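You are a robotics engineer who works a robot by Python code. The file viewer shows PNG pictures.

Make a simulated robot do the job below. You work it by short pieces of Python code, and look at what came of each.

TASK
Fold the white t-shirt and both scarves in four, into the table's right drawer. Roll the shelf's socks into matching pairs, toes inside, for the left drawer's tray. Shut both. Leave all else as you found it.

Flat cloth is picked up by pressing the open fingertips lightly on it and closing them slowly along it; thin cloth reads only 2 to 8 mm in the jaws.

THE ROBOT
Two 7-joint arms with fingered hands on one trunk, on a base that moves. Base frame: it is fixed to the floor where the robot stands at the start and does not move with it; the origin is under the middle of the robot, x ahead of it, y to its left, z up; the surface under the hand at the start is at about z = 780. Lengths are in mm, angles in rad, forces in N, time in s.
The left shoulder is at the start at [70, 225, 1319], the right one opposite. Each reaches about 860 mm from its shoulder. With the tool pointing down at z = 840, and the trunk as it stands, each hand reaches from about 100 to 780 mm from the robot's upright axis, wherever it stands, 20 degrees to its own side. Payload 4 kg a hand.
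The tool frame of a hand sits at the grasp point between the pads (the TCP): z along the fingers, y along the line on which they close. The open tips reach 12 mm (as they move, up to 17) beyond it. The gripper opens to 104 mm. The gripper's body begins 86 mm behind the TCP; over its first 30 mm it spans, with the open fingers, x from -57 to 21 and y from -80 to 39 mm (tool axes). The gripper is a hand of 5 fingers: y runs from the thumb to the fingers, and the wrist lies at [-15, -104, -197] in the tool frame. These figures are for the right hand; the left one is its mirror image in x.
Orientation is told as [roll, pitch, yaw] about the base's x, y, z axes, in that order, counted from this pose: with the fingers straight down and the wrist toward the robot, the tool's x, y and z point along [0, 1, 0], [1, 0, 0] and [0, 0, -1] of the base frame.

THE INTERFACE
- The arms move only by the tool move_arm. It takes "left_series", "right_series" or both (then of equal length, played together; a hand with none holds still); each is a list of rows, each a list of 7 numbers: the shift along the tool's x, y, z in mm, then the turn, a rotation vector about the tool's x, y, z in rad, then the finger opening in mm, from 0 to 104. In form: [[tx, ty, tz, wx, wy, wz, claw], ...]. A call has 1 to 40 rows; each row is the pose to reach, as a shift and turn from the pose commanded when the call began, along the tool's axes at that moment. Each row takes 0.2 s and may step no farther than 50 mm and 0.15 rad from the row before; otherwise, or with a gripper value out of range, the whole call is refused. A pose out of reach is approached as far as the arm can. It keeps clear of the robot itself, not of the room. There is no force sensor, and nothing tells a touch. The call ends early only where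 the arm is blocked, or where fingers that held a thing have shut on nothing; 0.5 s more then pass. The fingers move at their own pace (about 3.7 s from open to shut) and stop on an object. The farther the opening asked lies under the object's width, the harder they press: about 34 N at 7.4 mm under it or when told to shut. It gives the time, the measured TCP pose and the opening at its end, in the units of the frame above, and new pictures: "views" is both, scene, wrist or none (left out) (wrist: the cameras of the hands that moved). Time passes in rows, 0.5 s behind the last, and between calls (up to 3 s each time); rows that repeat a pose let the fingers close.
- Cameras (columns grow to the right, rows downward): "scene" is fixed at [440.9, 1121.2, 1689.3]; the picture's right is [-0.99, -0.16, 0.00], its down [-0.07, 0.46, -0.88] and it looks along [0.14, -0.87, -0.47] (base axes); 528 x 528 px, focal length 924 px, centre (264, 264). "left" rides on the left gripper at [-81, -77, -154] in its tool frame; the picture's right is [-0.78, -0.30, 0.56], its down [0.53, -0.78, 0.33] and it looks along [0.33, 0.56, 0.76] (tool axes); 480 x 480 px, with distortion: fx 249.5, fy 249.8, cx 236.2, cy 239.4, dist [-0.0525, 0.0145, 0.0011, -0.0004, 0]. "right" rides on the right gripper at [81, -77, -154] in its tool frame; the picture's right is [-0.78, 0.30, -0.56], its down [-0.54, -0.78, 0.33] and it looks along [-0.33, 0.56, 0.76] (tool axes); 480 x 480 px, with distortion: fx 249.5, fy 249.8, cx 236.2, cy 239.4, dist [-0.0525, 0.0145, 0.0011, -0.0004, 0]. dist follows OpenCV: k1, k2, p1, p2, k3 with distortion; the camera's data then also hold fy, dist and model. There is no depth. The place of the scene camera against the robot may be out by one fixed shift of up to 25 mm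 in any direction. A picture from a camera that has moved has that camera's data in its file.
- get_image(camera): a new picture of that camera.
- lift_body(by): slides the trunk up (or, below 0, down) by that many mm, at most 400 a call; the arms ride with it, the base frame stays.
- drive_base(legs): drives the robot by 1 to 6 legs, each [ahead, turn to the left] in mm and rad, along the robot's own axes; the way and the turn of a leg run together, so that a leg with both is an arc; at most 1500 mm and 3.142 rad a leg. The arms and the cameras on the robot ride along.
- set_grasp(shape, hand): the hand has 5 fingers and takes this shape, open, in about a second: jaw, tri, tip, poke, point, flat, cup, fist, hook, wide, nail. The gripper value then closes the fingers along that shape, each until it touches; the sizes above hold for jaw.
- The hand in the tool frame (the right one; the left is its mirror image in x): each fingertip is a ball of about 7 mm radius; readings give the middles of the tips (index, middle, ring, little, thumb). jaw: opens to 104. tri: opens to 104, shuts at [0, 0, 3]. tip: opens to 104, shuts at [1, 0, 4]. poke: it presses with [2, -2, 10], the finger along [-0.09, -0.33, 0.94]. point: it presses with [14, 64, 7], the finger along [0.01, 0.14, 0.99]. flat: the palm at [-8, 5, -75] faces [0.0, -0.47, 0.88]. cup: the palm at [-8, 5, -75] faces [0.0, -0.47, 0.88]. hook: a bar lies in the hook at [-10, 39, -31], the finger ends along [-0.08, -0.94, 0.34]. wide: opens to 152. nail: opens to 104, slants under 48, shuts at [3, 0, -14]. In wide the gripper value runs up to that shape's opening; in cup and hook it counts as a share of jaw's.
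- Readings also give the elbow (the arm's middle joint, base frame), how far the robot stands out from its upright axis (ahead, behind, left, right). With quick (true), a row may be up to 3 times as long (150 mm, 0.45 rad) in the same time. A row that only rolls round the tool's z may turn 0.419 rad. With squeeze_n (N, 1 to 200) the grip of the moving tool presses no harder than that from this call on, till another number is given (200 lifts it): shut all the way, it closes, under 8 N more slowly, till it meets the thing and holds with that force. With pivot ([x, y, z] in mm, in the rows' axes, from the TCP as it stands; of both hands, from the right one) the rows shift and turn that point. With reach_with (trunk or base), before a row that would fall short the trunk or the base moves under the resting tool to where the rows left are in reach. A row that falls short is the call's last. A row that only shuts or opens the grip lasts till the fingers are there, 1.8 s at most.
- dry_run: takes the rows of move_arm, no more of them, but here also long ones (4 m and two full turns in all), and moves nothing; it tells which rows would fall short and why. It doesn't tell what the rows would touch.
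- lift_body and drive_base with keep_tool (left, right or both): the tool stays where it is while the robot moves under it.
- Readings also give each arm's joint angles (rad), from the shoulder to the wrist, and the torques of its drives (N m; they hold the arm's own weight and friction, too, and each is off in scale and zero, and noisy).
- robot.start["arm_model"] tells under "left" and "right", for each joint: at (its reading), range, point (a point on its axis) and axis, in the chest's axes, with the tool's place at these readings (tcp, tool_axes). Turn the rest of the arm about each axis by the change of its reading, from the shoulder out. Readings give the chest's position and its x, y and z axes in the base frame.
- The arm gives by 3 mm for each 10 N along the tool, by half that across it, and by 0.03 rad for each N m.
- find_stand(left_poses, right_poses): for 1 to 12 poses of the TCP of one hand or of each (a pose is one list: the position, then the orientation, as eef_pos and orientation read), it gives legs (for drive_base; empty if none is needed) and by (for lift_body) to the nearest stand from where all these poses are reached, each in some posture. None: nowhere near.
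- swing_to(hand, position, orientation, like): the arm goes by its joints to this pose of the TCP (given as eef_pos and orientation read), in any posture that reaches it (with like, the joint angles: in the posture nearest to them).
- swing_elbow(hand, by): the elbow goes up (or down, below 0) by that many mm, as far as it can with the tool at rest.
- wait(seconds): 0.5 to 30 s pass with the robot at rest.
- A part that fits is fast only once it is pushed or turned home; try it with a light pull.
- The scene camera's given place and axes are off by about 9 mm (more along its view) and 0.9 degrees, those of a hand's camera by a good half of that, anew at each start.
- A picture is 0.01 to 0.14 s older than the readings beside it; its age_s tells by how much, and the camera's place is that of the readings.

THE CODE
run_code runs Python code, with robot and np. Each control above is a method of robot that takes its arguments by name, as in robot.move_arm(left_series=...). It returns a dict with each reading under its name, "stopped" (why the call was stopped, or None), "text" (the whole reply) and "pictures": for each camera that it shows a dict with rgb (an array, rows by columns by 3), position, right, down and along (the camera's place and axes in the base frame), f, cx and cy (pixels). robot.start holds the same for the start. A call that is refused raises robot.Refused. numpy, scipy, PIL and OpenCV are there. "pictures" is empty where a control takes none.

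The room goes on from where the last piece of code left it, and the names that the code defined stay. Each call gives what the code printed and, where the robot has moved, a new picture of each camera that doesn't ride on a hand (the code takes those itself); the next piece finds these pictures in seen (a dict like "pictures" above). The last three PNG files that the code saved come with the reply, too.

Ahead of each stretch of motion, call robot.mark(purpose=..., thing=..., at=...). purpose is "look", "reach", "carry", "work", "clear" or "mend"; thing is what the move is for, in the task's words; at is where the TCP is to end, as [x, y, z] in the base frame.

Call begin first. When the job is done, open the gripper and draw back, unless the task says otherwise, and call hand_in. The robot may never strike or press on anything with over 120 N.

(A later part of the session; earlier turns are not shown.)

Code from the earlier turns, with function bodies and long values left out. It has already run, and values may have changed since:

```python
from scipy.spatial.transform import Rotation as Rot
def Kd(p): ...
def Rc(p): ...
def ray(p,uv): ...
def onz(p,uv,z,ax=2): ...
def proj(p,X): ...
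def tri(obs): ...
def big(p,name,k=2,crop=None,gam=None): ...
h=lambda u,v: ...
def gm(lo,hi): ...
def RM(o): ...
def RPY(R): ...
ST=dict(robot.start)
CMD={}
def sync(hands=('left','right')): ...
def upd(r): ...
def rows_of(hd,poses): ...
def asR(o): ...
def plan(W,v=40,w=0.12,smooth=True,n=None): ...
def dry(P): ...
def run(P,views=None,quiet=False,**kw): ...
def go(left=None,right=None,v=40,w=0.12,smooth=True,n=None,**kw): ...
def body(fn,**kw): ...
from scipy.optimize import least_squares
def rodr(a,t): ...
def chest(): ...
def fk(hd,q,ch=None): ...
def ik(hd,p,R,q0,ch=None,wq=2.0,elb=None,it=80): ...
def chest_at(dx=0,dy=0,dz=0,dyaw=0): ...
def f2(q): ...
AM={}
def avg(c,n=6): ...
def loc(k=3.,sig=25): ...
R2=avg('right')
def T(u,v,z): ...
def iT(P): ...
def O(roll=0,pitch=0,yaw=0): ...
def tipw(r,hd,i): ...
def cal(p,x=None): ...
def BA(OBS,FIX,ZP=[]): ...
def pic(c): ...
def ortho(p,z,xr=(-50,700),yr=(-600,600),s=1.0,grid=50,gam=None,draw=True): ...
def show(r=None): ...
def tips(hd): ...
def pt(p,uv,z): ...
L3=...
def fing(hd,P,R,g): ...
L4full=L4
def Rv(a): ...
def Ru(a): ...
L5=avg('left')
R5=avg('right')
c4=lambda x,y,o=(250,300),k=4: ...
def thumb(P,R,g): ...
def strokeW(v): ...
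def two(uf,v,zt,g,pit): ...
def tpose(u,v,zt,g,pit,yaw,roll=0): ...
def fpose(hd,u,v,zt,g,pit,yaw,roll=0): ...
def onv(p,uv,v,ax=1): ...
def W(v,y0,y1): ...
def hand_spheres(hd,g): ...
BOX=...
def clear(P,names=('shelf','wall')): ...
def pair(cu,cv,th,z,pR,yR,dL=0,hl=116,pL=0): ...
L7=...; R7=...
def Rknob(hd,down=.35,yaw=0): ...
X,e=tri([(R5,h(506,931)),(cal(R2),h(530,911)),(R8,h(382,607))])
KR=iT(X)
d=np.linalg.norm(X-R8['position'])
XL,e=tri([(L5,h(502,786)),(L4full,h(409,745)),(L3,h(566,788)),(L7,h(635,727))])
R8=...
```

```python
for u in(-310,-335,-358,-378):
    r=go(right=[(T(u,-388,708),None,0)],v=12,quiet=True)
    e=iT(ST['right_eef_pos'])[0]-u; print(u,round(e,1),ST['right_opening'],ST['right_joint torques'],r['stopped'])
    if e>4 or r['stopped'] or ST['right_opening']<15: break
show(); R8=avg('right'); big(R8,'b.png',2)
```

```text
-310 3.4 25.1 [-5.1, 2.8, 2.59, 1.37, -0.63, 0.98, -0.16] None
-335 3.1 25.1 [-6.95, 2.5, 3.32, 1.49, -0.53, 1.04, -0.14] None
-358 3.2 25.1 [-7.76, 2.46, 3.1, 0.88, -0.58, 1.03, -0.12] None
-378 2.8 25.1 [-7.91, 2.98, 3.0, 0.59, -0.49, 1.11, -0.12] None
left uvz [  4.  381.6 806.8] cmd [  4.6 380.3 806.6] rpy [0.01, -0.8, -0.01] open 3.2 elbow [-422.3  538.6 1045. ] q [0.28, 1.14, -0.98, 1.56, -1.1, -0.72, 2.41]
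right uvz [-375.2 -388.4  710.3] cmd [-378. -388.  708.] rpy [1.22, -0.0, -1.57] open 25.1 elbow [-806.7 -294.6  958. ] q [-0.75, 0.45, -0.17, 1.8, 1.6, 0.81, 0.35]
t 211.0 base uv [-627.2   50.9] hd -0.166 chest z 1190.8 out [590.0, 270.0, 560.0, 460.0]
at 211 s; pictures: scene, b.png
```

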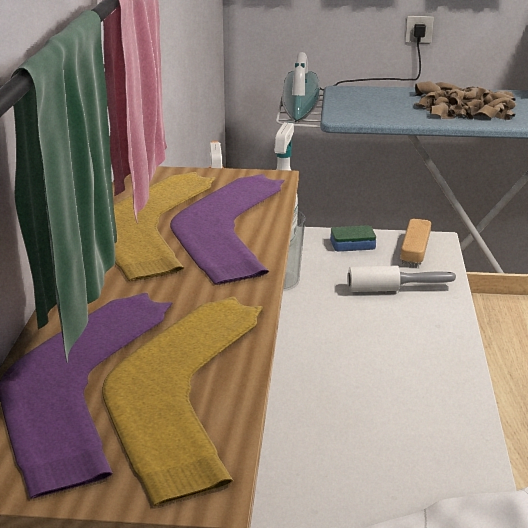

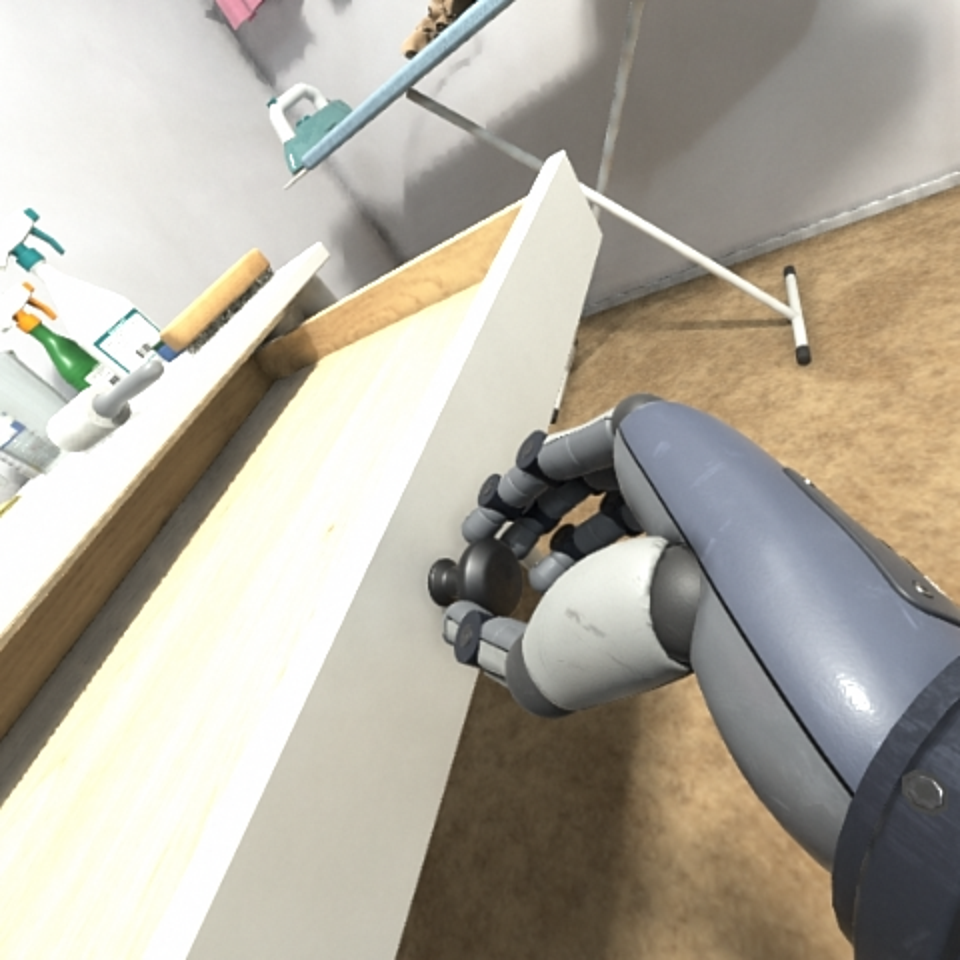

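```python
BOX['drawerR']=([-357,-745,667],[0,-30,746])
P=plan({'right':[(T(-375,-388,709),None,50),(T(-405,-380,740),None,55),(T(-370,-300,850),Rot.from_matrix([CMD['right'][1],O(0,-1,.35)]).mean().as_matrix(),60),(T(-270,-40,880),O(0,-.9,.3),70),(T(-140,125,815),O(0,-1.0,.3),75)]},v=[10,20,35,40,35],w=.135,n=[6,2,0,0,0])
P['right']=[(p,R,g) for p,R,g in P['right']]
clear(P,('table','drawerR')); r=dry(P)
if 'short' not in r['text']:
    robot.mark(purpose='reach',thing='white t-shirt',at=list(T(-140,125,815)))
    run(P); R8=avg('right'); big(R8,'a.png',2);L8=avg('left'); big(L8,'b.png',2)
```

```text
clearance {'right-table': (122.9, 28, 2), 'right-drawerR': (4.2, 6, 0)}
28 rows: every row is in reach
right fingertips at the last pose, as now bent (base frame): [[113.0, 126.0, 832.0], [122.0, 110.0, 835.0], [121.0, 91.0, 831.0], [119.0, 74.0, 840.0], [95.0, 112.0, 802.0]]
left uvz [  3.5 381.1 806.9] cmd [  4.6 380.3 806.6] rpy [0.01, -0.8, -0.01] open 3.2 elbow [-422.3  538.6 1045. ] q [0.28, 1.14, -0.98, 1.56, -1.1, -0.73, 2.41]
right uvz [-140.9  126.4  818. ] cmd [-140.  125.  815.] rpy [-0.0, -1.0, 0.31] open 76.6 elbow [-558.8 -160.   861. ] q [0.07, -0.04, -0.98, 1.47, -1.72, -0.52, 1.72]
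t 219.7 base uv [-627.3   50.9] hd -0.166 chest z 1190.2 out [590.0, 270.0, 560.0, 310.0]
at 220 s; pictures: scene, a.png, b.png
```

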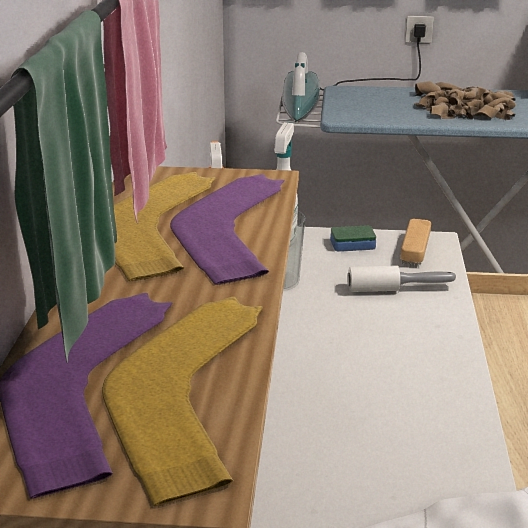

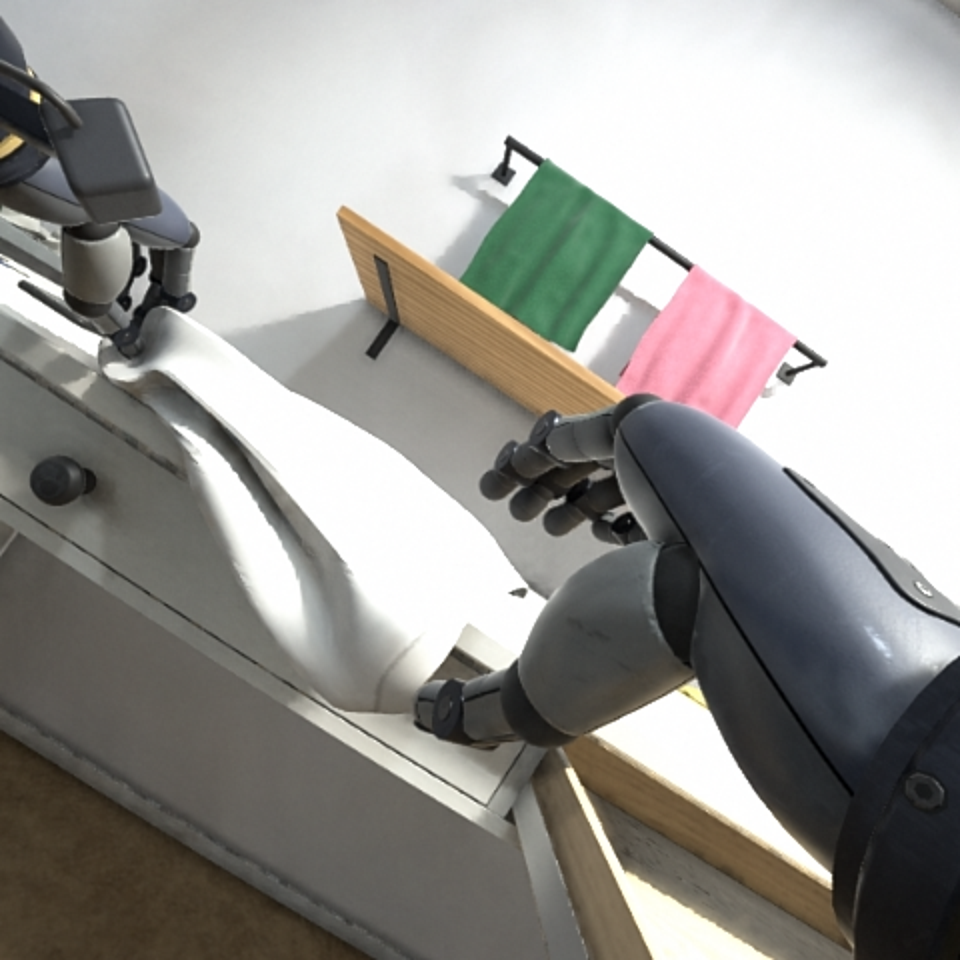

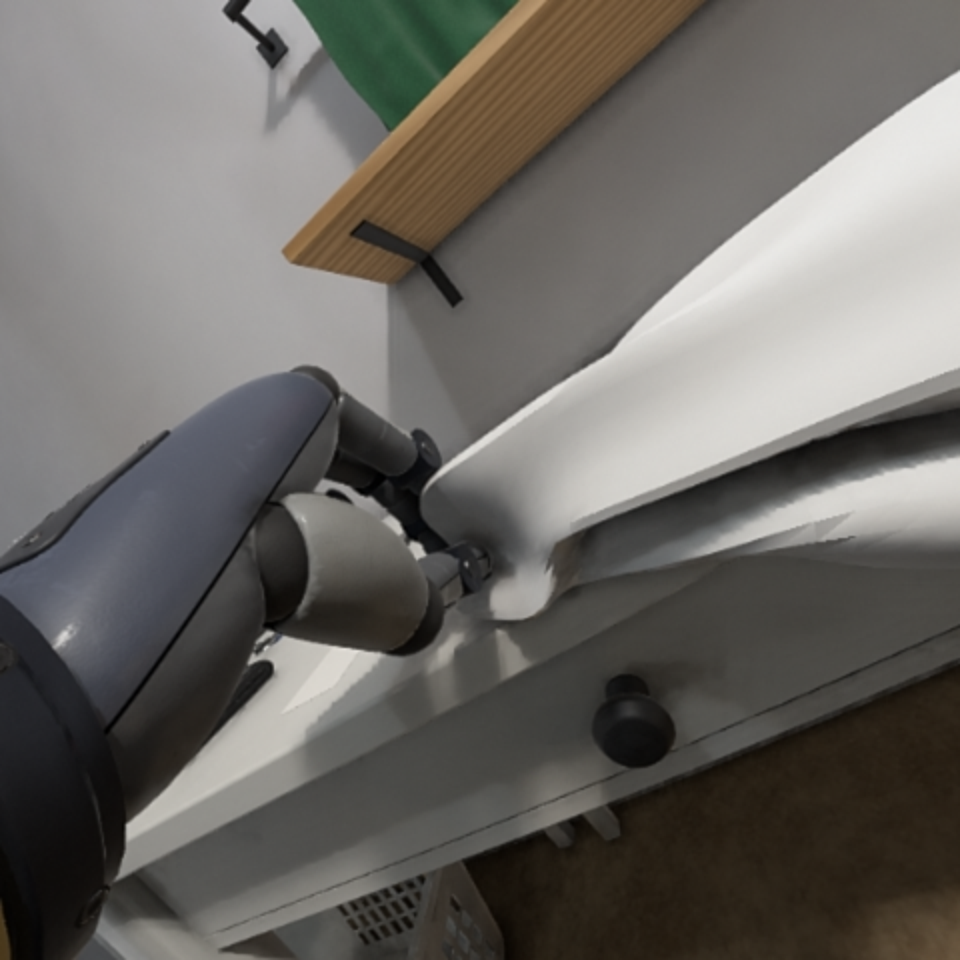

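```python
g2=lambda im:(255*(im/255.)**2.2).astype(np.uint8)
big(R8,'a.png',7,crop=(100,220,290,380),gam=g2)
big(R7,'b.png',7,crop=(30,190,220,340),gam=g2)
big(avg('scene'),'c.png',7,crop=(350,440,528,528),gam=loc(2,10))
```

```text
at 220 s; pictures: a.png, b.png, c.png
```

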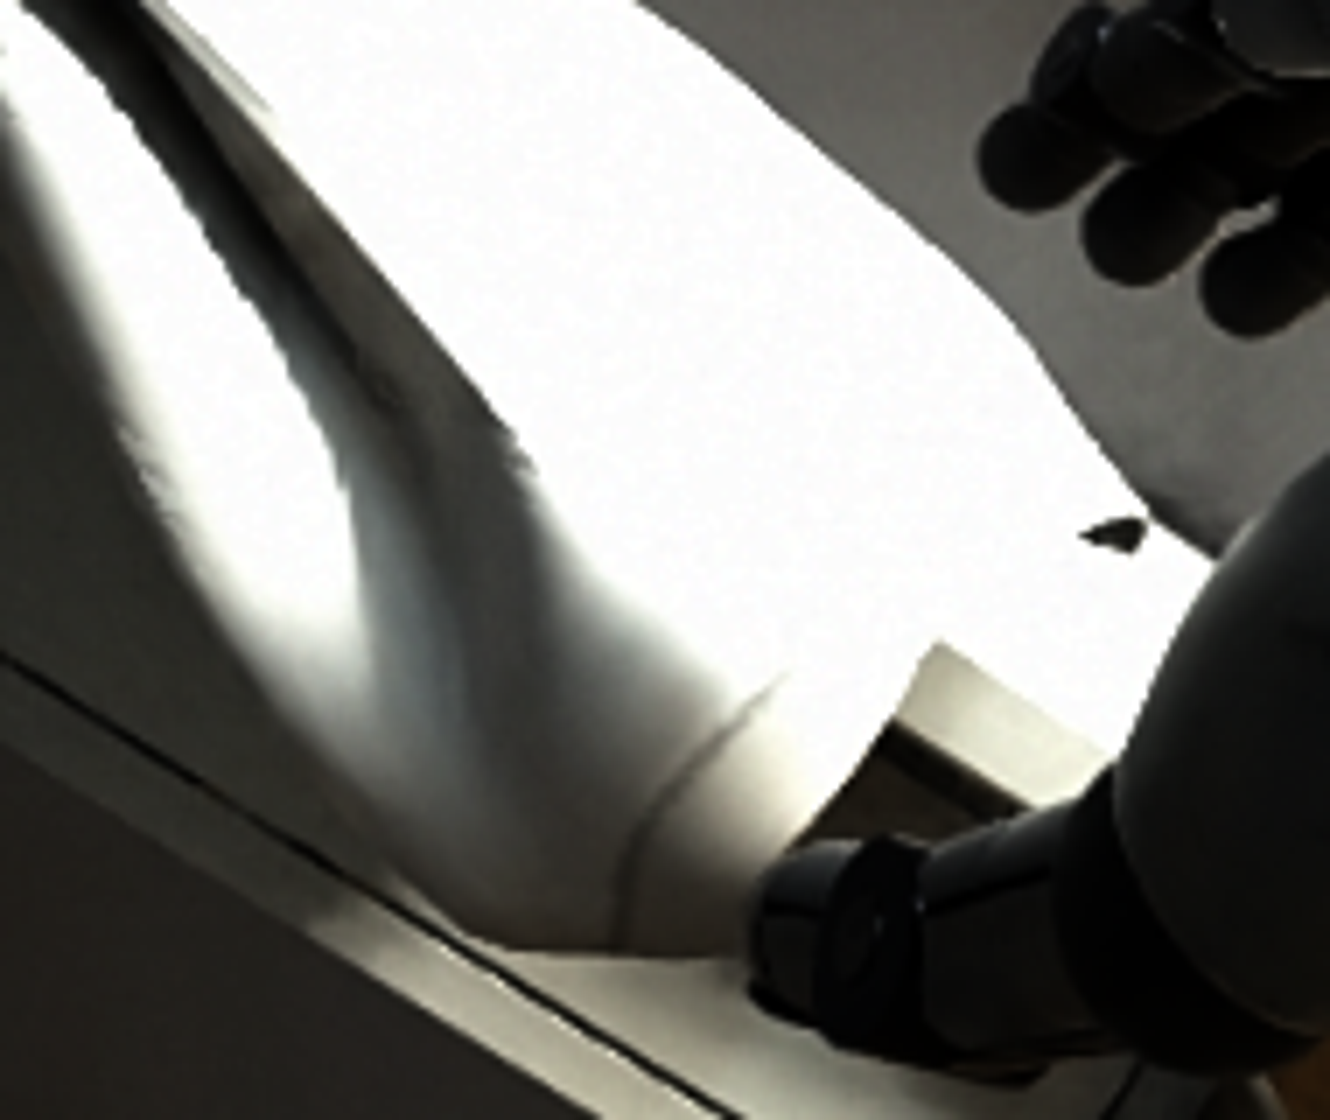

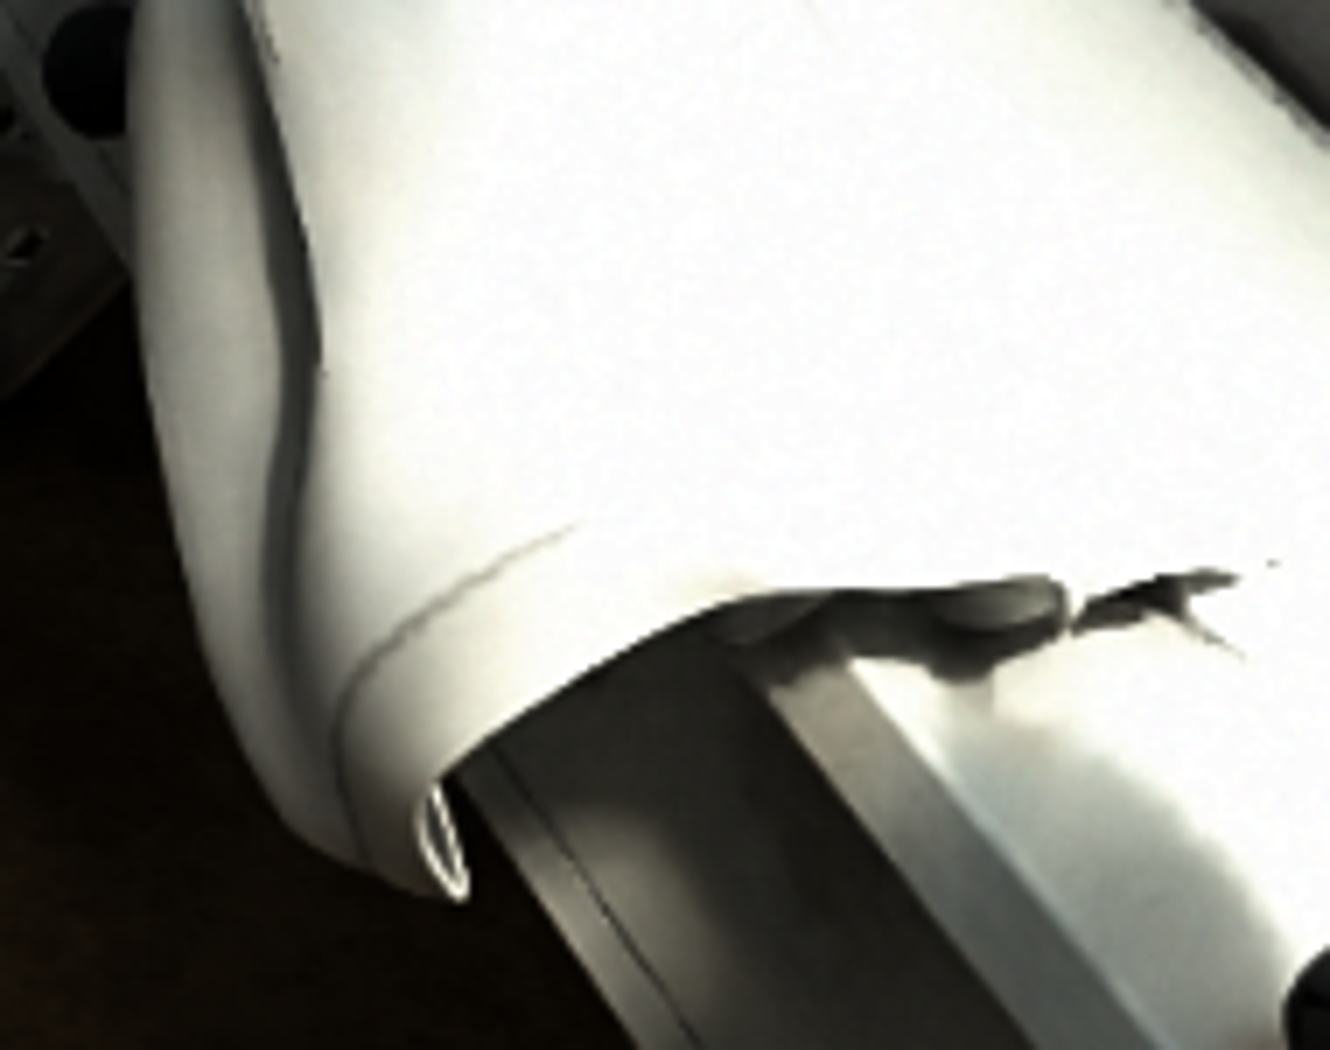

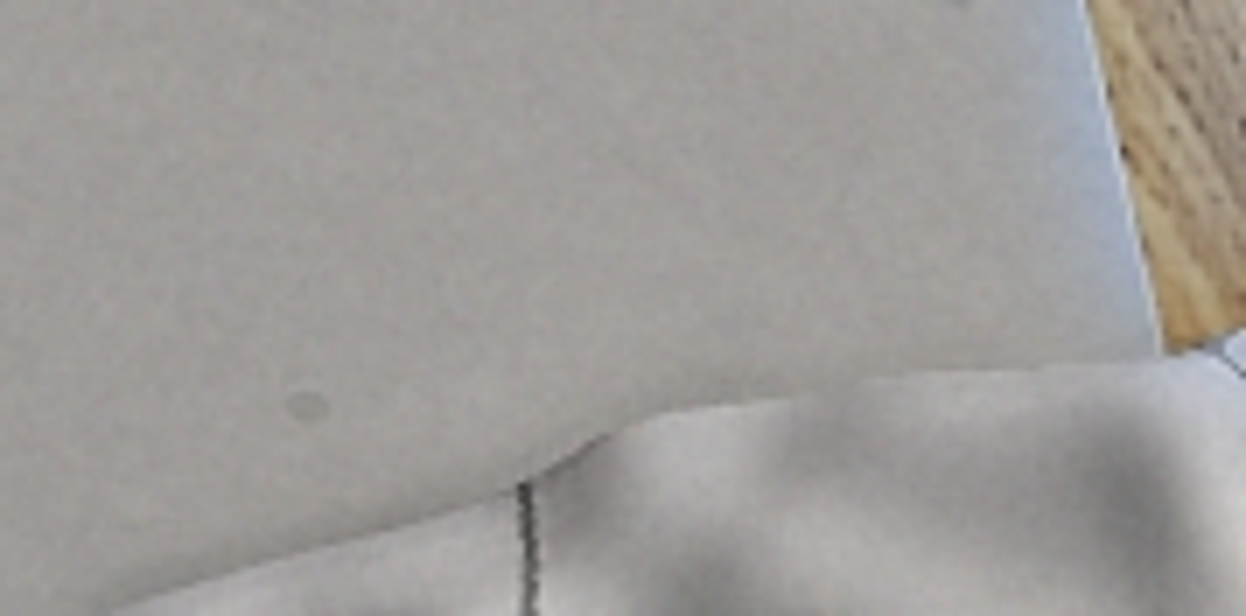

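```python
c7=lambda x,y,o:(o[0]+(x+.5)/7-.5,o[1]+(y+.5)/7-.5)
print(iT(R7['position']),iT(R8['position']))
print('seam',iT(tri([(R8,c7(622,900,(100,220))),(R7,c7(350,830,(30,190)))])[0]),iT(tri([(R8,c7(775,685,(100,220))),(R7,c7(575,525,(30,190)))])[0]))
print('lower sil R8',[onv(R8,c7(*xy,(100,220)),-30,0) for xy in((500,948),(380,830),(250,650),(130,440))])
print('crease R8',[onv(R8,c7(*xy,(100,220)),-35,0) for xy in((600,600),(520,450),(350,210))])
print('left sil R7',[pt(R7,c7(*xy,(30,190)),750) for xy in((460,895),(290,830),(200,640),(150,400),(130,150))])
print('crease R7',[pt(R7,c7(*xy,(30,190)),780) for xy in((310,620),(320,370),(270,100))])
print('top sil',[onv(R8,c7(*xy,(100,220)),30,0) for xy in((1000,310),(700,50))], 'shoulder pt',pt(seen['scene']|{'cam':'scene'},(424.7,509.3),795))
```

```text
[-235.6  -36.1  951.3] [-328.5  154.5  838.6]
seam [-52.  122.4 726.5] [-40.7 125.4 774.6]
lower sil R8 [array([-30. , 132.6, 699.8]), array([-30. , 160.4, 705.7]), array([-30. , 195.1, 719.1]), array([-30. , 231.3, 737.4])]
crease R8 [array([-35. , 150.9, 759.2]), array([-35. , 175.6, 772.7]), array([-35. , 221. , 790.3])]
left sil R7 [array([-61.7,  91. , 750. ]), array([-78.9, 107.8, 750. ]), array([-75.9, 144.3, 750. ]), array([-61.9, 198.1, 750. ]), array([-37.1, 272. , 750. ])]
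crease R7 [array([-84.7, 119.2, 780. ]), array([-59.1, 171.5, 780. ]), array([-33. , 249.8, 780. ])]
top sil [array([ 30. , 114.3, 835.1]), array([ 30. , 195. , 845.6])] shoulder pt [143.8 110.3 795. ]
at 220 s; pictures: none, as the robot has not moved
```

```python
WR=[tpose(-130,182,700,104,-1.2,0),tpose(-85,182,692,104,-1.2,0),tpose(-48,182,692,104,-1.2,0),tpose(-35,182,725,62,-1.15,0),tpose(-22,182,757,28,-1.1,0),tpose(-17,182,775,0,-1.05,0),tpose(-17,182,775,0,-1.05,0)]
P=plan({'right':WR},v=[30,20,14,14,14,14,14],n=[6,2,3,8,7,6,2],smooth=False)
clear(P,('table','drawerR')); r=dry(P)
q=np.array(ST['right_joint angles'])
for i in range(0,len(P['right']),4):
    q,e=ik('right',*P['right'][i][:2],q); J=iT(fk('right',q)[2])
    seg=J[3]+np.linspace(0,1,15)[:,None]*(J[5]-J[3]); lo,hi=map(np.array,BOX['drawerR'])
    print(i,J[3],J[5],np.linalg.norm(np.maximum(0,np.maximum(lo-seg,seg-hi)),axis=1).min().round())
```

```text
clearance {'right-table': (9.1, 35, 0), 'right-drawerR': (72.2, 1, 17)}
35 rows: right hand would fall short: row 4, 5, 6, 7, 8, 9, 10, 11, 12, 13, 14, 15, 16, 17, 18, 19, 20, 21, 22, 23, 24, 25, 26, 27, 28, 29, 30, 31, 32, 33, 34, 35 (row 4: the arm would meet the robot's body; short by 14.0 mm and 0.052 rad; the last pose is in reach with the trunk moved by -300.0 mm; with reach_with the robot looks for a place from which the rows are in reach)
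right fingertips at the last pose, as now bent (base frame): [[246.0, 188.0, 828.0], [247.0, 171.0, 828.0], [246.0, 155.0, 831.0], [235.0, 139.0, 839.0], [202.0, 179.0, 751.0]]
0 [-547.9 -168.4  861.8] [-347.4   64.8  817.8] 99.0
4 [-491.3  -78.7  903.1] [-337.5  146.3  754. ] 117.0
8 [-435.9  -86.8  927.5] [-301.   134.5  756.3] 109.0
12 [-418.6  -89.9  937.9] [-269.8  124.   768.8] 114.0
16 [-414.7  -90.6  940.5] [-265.   126.7  776.7] 119.0
20 [-410.5  -91.4  943.4] [-259.9  129.7  785.5] 125.0
24 [-405.5  -92.3  947. ] [-254.1  133.4  796.5] 133.0
28 [-401.6  -93.   949.8] [-250.5  137.   805.9] 140.0
32 [-399.1  -93.5  951.7] [-249.1  140.7  813.5] 145.0
at 220 s; pictures: scene
```

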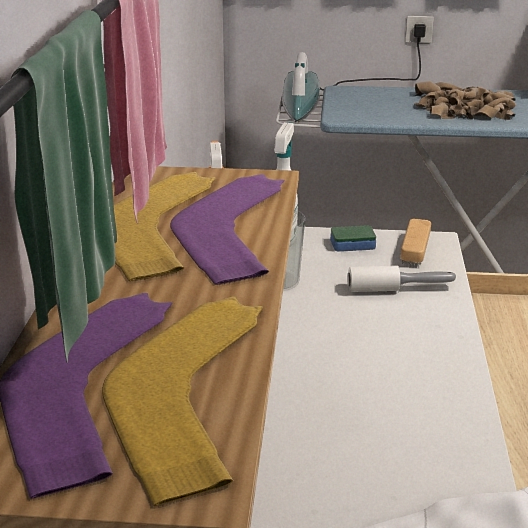

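```python
def armclear(P,hd,box,step=4):
    q=np.array(ST[hd+'_joint angles']); best=1e9
    for i in range(0,len(P[hd]),step):
        q,e=ik(hd,*P[hd][i][:2],q); J=iT(fk(hd,q)[2])
        seg=np.r_[J[3]+np.linspace(0,1,15)[:,None]*(J[5]-J[3]),J[1]+np.linspace(0,1,10)[:,None]*(J[3]-J[1])]; lo,hi=map(np.array,BOX[box])
        best=min(best,np.linalg.norm(np.maximum(0,np.maximum(lo-seg,seg-hi)),axis=1).min())
    print('arm axis to',box,round(best),'last q',f2(q)); return best
for y in(.5,.7):
    WR=[tpose(-120,150,705,104,-1.15,y),tpose(-85,168,692,104,-1.2,y),tpose(-48,178,692,104,-1.2,y),tpose(-35,180,725,62,-1.15,y),tpose(-22,182,757,28,-1.1,y),tpose(-17,182,775,0,-1.05,y),tpose(-17,182,775,0,-1.05,y)]
    P=plan({'right':WR},v=[30,20,14,14,14,14,14],n=[6,2,3,8,7,6,2],smooth=False)
    clear(P,('table','drawerR')); r=dry(P); a=armclear(P,'right','drawerR')
    if 'short' not in r['text']: break
if 'short' not in r['text'] and a>60:
    robot.mark(purpose='reach',thing='white t-shirt',at=list(WR[-1][0]))
    run({'right':P['right'][:11]}); R8=avg('right'); big(R8,'a.png',2)
```

```text
clearance {'right-table': (7.2, 32, 1), 'right-drawerR': (23.9, 6, 17)}
34 rows: right hand would fall short: row 7, 8, 9, 10, 11, 12, 13, 14, 15, 16, 17, 18, 19, 20, 21, 22, 23, 24, 25, 26, 27, 28, 29, 30, 31 (row 7: the arm would meet the robot's body; short by 5.0 mm and 0.0 rad; the last pose is in reach with the trunk moved by -150.0 mm; with reach_with the robot looks for a place from which the rows are in reach)
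right fingertips at the last pose, as now bent (base frame): [[239.0, 200.0, 828.0], [248.0, 186.0, 828.0], [255.0, 171.0, 831.0], [253.0, 152.0, 839.0], [205.0, 170.0, 751.0]]
arm axis to drawerR 50 last q [0.67, -0.24, -1.44, 0.66, -1.79, -0.67, 2.56]
clearance {'right-table': (7.0, 34, 1), 'right-drawerR': (-7.2, 6, 17)}
34 rows: right hand would fall short: row 8, 9, 10, 11, 12, 13, 14, 15, 16, 17, 18, 19, 20, 21, 22, 23, 24, 25, 26, 27 (row 8: the arm would meet the robot's body; short by 7.0 mm and 0.017 rad; another posture of the arm reaches the last pose; with reach_with the robot looks for a place from which the rows are in reach)
right fingertips at the last pose, as now bent (base frame): [[235.0, 203.0, 828.0], [247.0, 191.0, 828.0], [256.0, 178.0, 831.0], [258.0, 159.0, 839.0], [207.0, 167.0, 751.0]]
arm axis to drawerR 40 last q [0.91, -0.23, -2.0, 0.61, -1.52, -0.78, 2.9]
at 220 s; pictures: scene
```

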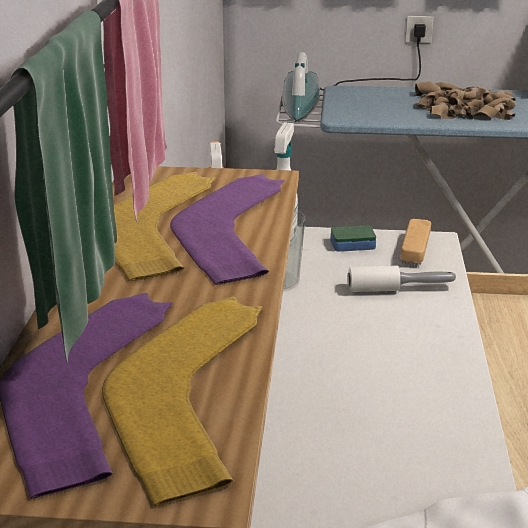

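```python
robot.mark(purpose='reach',thing='white t-shirt',at=list(T(-20,182,790)))
r=body('drive_base',legs=[[0,0.3]],keep_tool='both')
r=body('lift_body',by=-100,keep_tool='both')
y=.25
WR=[tpose(-120,165,705,104,-1.15,y),tpose(-85,175,692,104,-1.2,y),tpose(-48,180,692,104,-1.2,y),tpose(-35,181,725,62,-1.15,y),tpose(-22,182,757,28,-1.1,y),tpose(-17,182,775,0,-1.05,y),tpose(-17,182,775,0,-1.05,y)]
P=plan({'right':WR},v=[30,20,14,14,14,14,14],n=[6,2,3,8,7,6,2],smooth=False)
clear(P,('table','drawerR')); r=dry(P); a=armclear(P,'right','drawerR')
if 'short' not in r['text'] and a>60:
    run({'right':P['right'][:11]}); R8=avg('right'); big(R8,'a.png',2); L8=avg('left'); big(L8,'b.png',2)
```

```text
left uvz [  4.1 382.5 805.7] cmd [  4.1 382.5 805.7] rpy [0.01, -0.79, -0.01] open 3.2 elbow [-480.4  514.   983. ] q [0.56, 0.77, -1.05, 1.38, -1.12, -0.46, 2.17]
right uvz [-140.4  127.3  817. ] cmd [-140.4  127.3  817. ] rpy [-0.01, -1.0, 0.31] open 76.6 elbow [-529.8 -187.3  859. ] q [-0.05, 0.11, -0.82, 1.67, -1.68, -0.66, 1.67]
t 223.2 base uv [-628.2   48.6] hd 0.135 chest z 1191.5 out [700.0, 270.0, 500.0, 330.0]
left uvz [  4.2 382.4 806.3] cmd [  4.2 382.4 806.3] rpy [0.01, -0.8, -0.01] open 3.2 elbow [-479.4  553.   940. ] q [0.73, 0.94, -1.13, 1.66, -0.63, -0.53, 1.81]
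right uvz [-140.4  127.4  819.2] cmd [-140.4  127.4  819.2] rpy [-0.01, -1.0, 0.31] open 76.6 elbow [-536.6 -171.8  760. ] q [-0.07, 0.06, -0.77, 1.97, -1.27, -0.64, 1.11]
t 225.2 base uv [-628.2   48.6] hd 0.135 chest z 1092.8 out [700.0, 270.0, 540.0, 320.0]
clearance {'right-table': (7.9, 32, 1), 'right-drawerR': (67.3, 2, 17)}
34 rows: every row is in reach
right fingertips at the last pose, as now bent (base frame): [[244.0, 194.0, 826.0], [249.0, 177.0, 826.0], [251.0, 161.0, 828.0], [245.0, 143.0, 836.0], [203.0, 173.0, 749.0]]
arm axis to drawerR 10 last q [0.31, -0.07, -0.78, 1.41, -1.46, -0.66, 1.53]
at 225 s; pictures: scene
```

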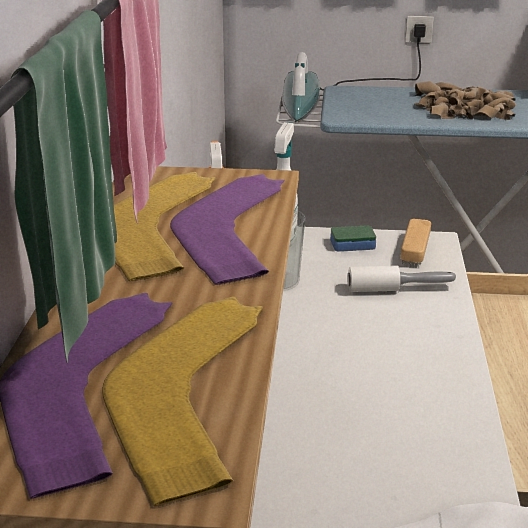

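```python
def ik_elb(hd,p,R,q0,ez):
    rg=np.array(AM[hd]['range'])
    def f(q):
        pp,RR,J,A=fk(hd,q); return np.r_[pp-p,300*Rot.from_matrix(RR@R.T).as_rotvec(),0.3*(J[3][2]-ez),0.3*(q-q0)]
    s=least_squares(f,np.clip(q0,rg[:,0]+.02,rg[:,1]-.02),bounds=(rg[:,0]+.01,rg[:,1]-.01)); return s.x,np.linalg.norm(s.fun[:6])
def segd(hd,q,box):
    J=iT(fk(hd,q)[2]); seg=J[3]+np.linspace(0,1,25)[:,None]*(J[5]-J[3]); lo,hi=map(np.array,BOX[box])
    return np.linalg.norm(np.maximum(0,np.maximum(lo-seg,seg-hi)),axis=1).min()
for y,pit in((.25,-1.2),(0.0,-1.05),(-.15,-1.05)):
  for ez in(800,860,920):
    out=[]
    for w in(tpose(-110,175,700,104,pit,y),tpose(-48,180,692,104,pit,y)):
        q,e=ik_elb('right',w[0],w[1],np.array(ST['right_joint angles']),ez); out+=[round(segd('right',q,'drawerR')),iT(fk('right',q)[2][3]).round(),f2(q)]
    print(y,pit,ez,out)
```

```text
0.25 -1.2 800 [88, array([-559.,  -59.,  786.]), [-0.11, -0.37, -0.39, 1.42, -2.85, -0.48, 2.42], 62, array([-497.,  -50.,  789.]), [0.09, -0.38, -0.31, 1.21, -2.85, -0.5, 2.48]]
0.25 -1.2 860 [92, array([-560.,  -56.,  787.]), [-0.11, -0.38, -0.39, 1.42, -2.85, -0.48, 2.41], 65, array([-497.,  -47.,  791.]), [0.1, -0.39, -0.31, 1.2, -2.85, -0.51, 2.47]]
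0.25 -1.2 920 [94, array([-561.,  -53.,  789.]), [-0.12, -0.39, -0.39, 1.42, -2.85, -0.47, 2.4], 65, array([-496.,  -46.,  791.]), [0.1, -0.39, -0.31, 1.19, -2.85, -0.51, 2.47]]
0.0 -1.05 800 [112, array([-536.,  -47.,  789.]), [-0.03, -0.39, -0.54, 1.37, -2.14, -0.72, 1.73], 81, array([-474.,  -40.,  797.]), [0.18, -0.39, -0.48, 1.15, -2.1, -0.73, 1.8]]
0.0 -1.05 860 [112, array([-536.,  -47.,  789.]), [-0.03, -0.39, -0.54, 1.36, -2.14, -0.72, 1.73], 81, array([-472.,  -40.,  798.]), [0.19, -0.39, -0.48, 1.14, -2.09, -0.74, 1.8]]
0.0 -1.05 920 [112, array([-536.,  -47.,  789.]), [-0.02, -0.39, -0.54, 1.36, -2.13, -0.72, 1.73], 80, array([-469.,  -39.,  799.]), [0.2, -0.39, -0.49, 1.12, -2.09, -0.75, 1.8]]
-0.15 -1.05 800 [113, array([-511.,  -43.,  792.]), [0.06, -0.39, -0.63, 1.25, -2.02, -0.99, 1.67], 64, array([-426.,  -54.,  803.]), [0.34, -0.31, -0.75, 1.02, -1.75, -1.1, 1.72]]
-0.15 -1.05 860 [113, array([-509.,  -42.,  792.]), [0.07, -0.39, -0.64, 1.25, -2.02, -0.99, 1.67], 81, array([-444.,  -34.,  808.]), [0.29, -0.39, -0.6, 1.0, -1.93, -1.02, 1.76]]
-0.15 -1.05 920 [113, array([-507.,  -42.,  792.]), [0.07, -0.39, -0.64, 1.24, -2.01, -1.0, 1.67], 81, array([-437.,  -33.,  810.]), [0.32, -0.39, -0.62, 0.97, -1.91, -1.05, 1.76]]
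at 225 s; pictures: none, as the robot has not moved
```

```python
r=body('swing_elbow',hand='right',by=170)
y=.2
WR=[tpose(-115,168,705,104,-1.1,y),tpose(-85,175,694,104,-1.12,y),tpose(-50,180,694,104,-1.12,y),tpose(-35,181,725,62,-1.1,y),tpose(-22,182,757,28,-1.1,y),tpose(-17,182,775,0,-1.05,y),tpose(-17,182,775,0,-1.05,y)]
P=plan({'right':WR},v=[30,20,14,14,14,14,14],n=[6,2,3,8,7,6,2],smooth=False)
clear(P,('table','drawerR')); r=dry(P); a=armclear(P,'right','drawerR')
```

```text
left uvz [  4.  382.2 806. ] cmd [  4.  382.2 806. ] rpy [0.01, -0.8, -0.01] open 3.2 elbow [-479.4  553.   939. ] q [0.73, 0.94, -1.13, 1.66, -0.63, -0.53, 1.81]
right uvz [-140.8  127.1  818.1] cmd [-140.8  127.1  818.1] rpy [-0.01, -1.0, 0.31] open 76.6 elbow [-245.8 -211.9  926. ] q [1.06, 0.31, -1.97, 1.97, -0.73, -1.7, 1.79]
t 227.8 base uv [-628.3   48.6] hd 0.135 chest z 1091.6 out [700.0, 270.0, 540.0, 400.0]
clearance {'right-table': (8.1, 34, 1), 'right-drawerR': (71.1, 1, 17)}
34 rows: every row is in reach
right fingertips at the last pose, as now bent (base frame): [[244.0, 193.0, 827.0], [249.0, 177.0, 827.0], [251.0, 161.0, 829.0], [244.0, 143.0, 837.0], [203.0, 175.0, 750.0]]
arm axis to drawerR 73 last q [1.06, 0.1, -1.87, 1.39, -0.66, -1.46, 1.97]
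at 228 s; pictures: scene
```

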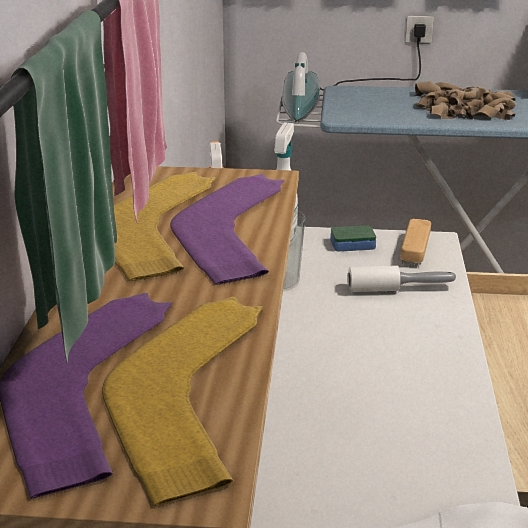

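```python
run({'right':P['right'][:11]}); print(segd('right',np.array(ST['right_joint angles']),'drawerR'),tips('right')); R8=avg('right'); big(R8,'a.png',2); L8=avg('left'); big(L8,'b.png',2)
```

```text
left uvz [  4.  382.2 805.8] cmd [  4.  382.2 806. ] rpy [0.01, -0.8, -0.0] open 3.2 elbow [-479.4  553.   939. ] q [0.73, 0.94, -1.13, 1.66, -0.63, -0.53, 1.81]
right uvz [-26.5 184.4 756.1] cmd [-27.4 184.6 756.3] rpy [-0.0, -1.12, 0.2] open 94.2 elbow [-265.7 -131.2  892. ] q [0.95, 0.06, -1.88, 1.25, -0.82, -1.47, 2.05]
t 231.7 base uv [-628.2   48.6] hd 0.135 chest z 1091.4 out [700.0, 270.0, 540.0, 320.0]
73.02272531424055 [[ -0.7 195.6 806.7]
 [  4.3 179.4 807.9]
 [  5.7 162.1 809.5]
 [-11.  143.5 816. ]
 [-51.4 179.5 702.7]]
at 234 s; pictures: scene, a.png, b.png
```

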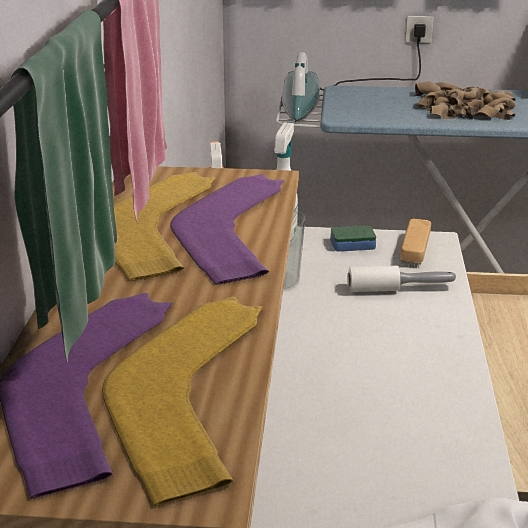

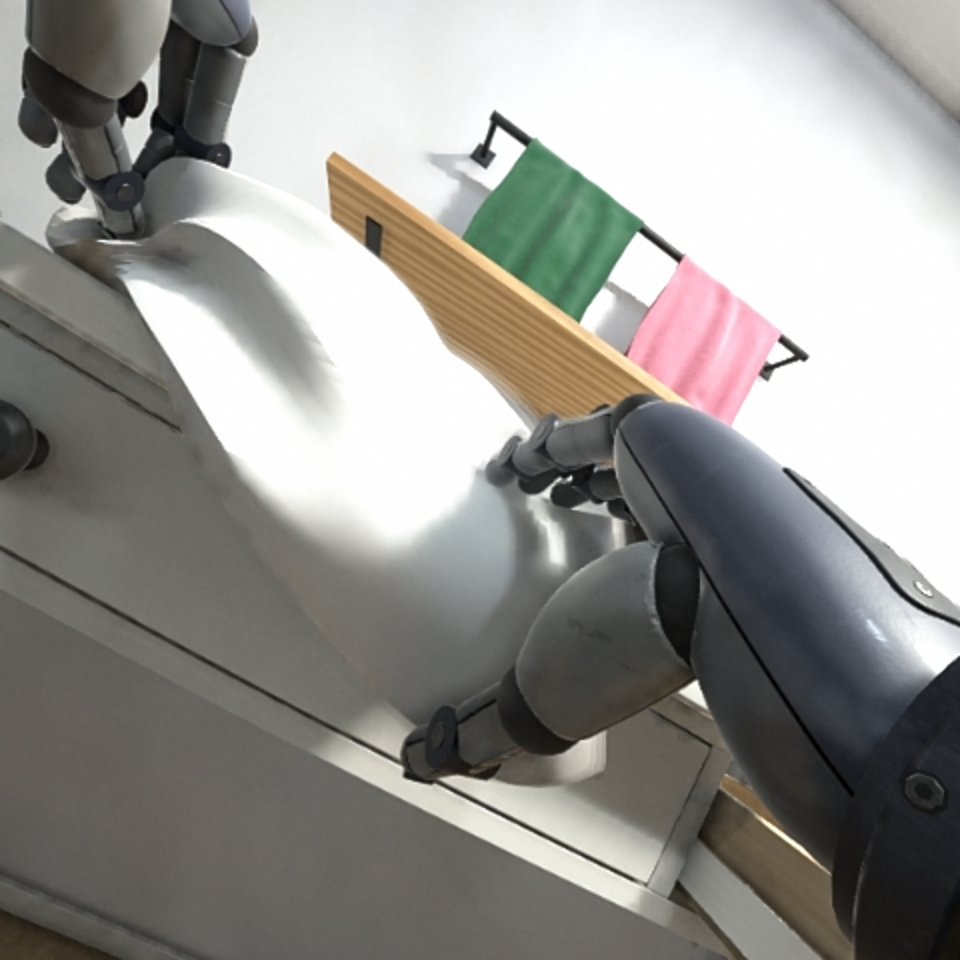

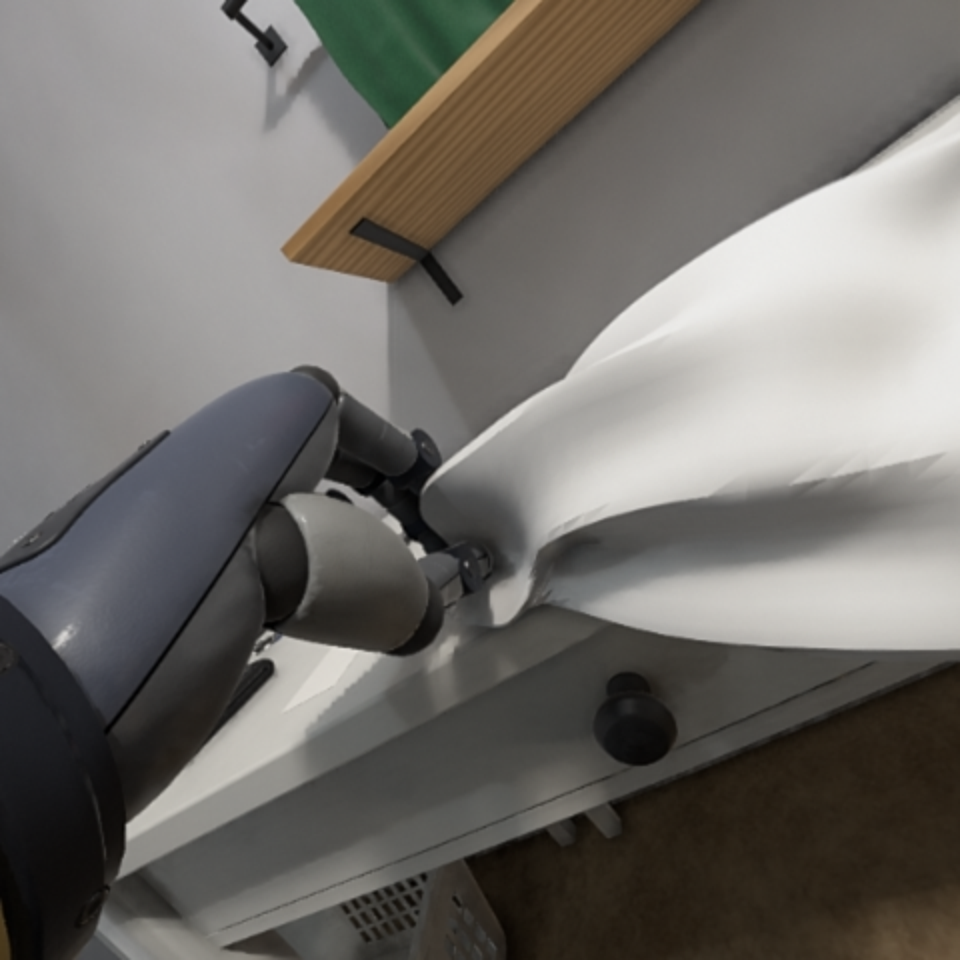

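```python
run({'right':P['right'][11:]},squeeze_n=200); print(tips('right'))
robot.mark(purpose='carry',thing='white t-shirt',at=list(T(-60,182,900)))
go([(T(-10,382,850),None,0),(T(-40,380,915),O(0,-.55,0),0)],[(T(-18,182,835),None,0),(T(-40,180,900),O(0,-.6,.1),0)],v=25)
R8=avg('right'); big(R8,'a.png',2); L8=avg('left'); big(L8,'b.png',2)
```

```text
left uvz [  4.  381.8 806.1] cmd [  4.  382.2 806. ] rpy [0.01, -0.8, -0.01] open 3.2 elbow [-479.4  553.   939. ] q [0.73, 0.94, -1.13, 1.66, -0.63, -0.53, 1.81]
right uvz [-14.7 181.2 792.6] cmd [-16.  182.2 790.4] rpy [0.0, -1.06, 0.2] open 13.9 elbow [-250.9 -147.4  912. ] q [1.02, 0.12, -1.8, 1.39, -0.72, -1.43, 1.93]
t 240.9 base uv [-628.2   48.6] hd 0.135 chest z 1091.4 out [700.0, 270.0, 540.0, 330.0]
[[ -4.1 193.6 806.1]
 [ -1.7 172.4 804.8]
 [ -2.4 156.2 805.7]
 [-11.3 138.6 808.9]
 [-18.7 186.  784.4]]
left uvz [-39.8 379.8 915. ] cmd [-40. 380. 915.] rpy [0.0, -0.55, 0.0] open 3.0 elbow [-491.5  591.  1036. ] q [1.16, 1.16, -1.31, 1.97, 0.34, -0.72, 1.2]
right uvz [-39.1 179.7 899.1] cmd [-40. 180. 900.] rpy [0.0, -0.6, 0.1] open 9.5 elbow [-218.6 -143.8  979. ] q [1.22, 0.12, -1.49, 1.71, -0.02, -1.62, 1.48]
t 243.4 base uv [-628.2   48.6] hd 0.135 chest z 1092.2 out [660.0, 270.0, 570.0, 320.0]
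at 244 s; pictures: scene, a.png, b.png
```

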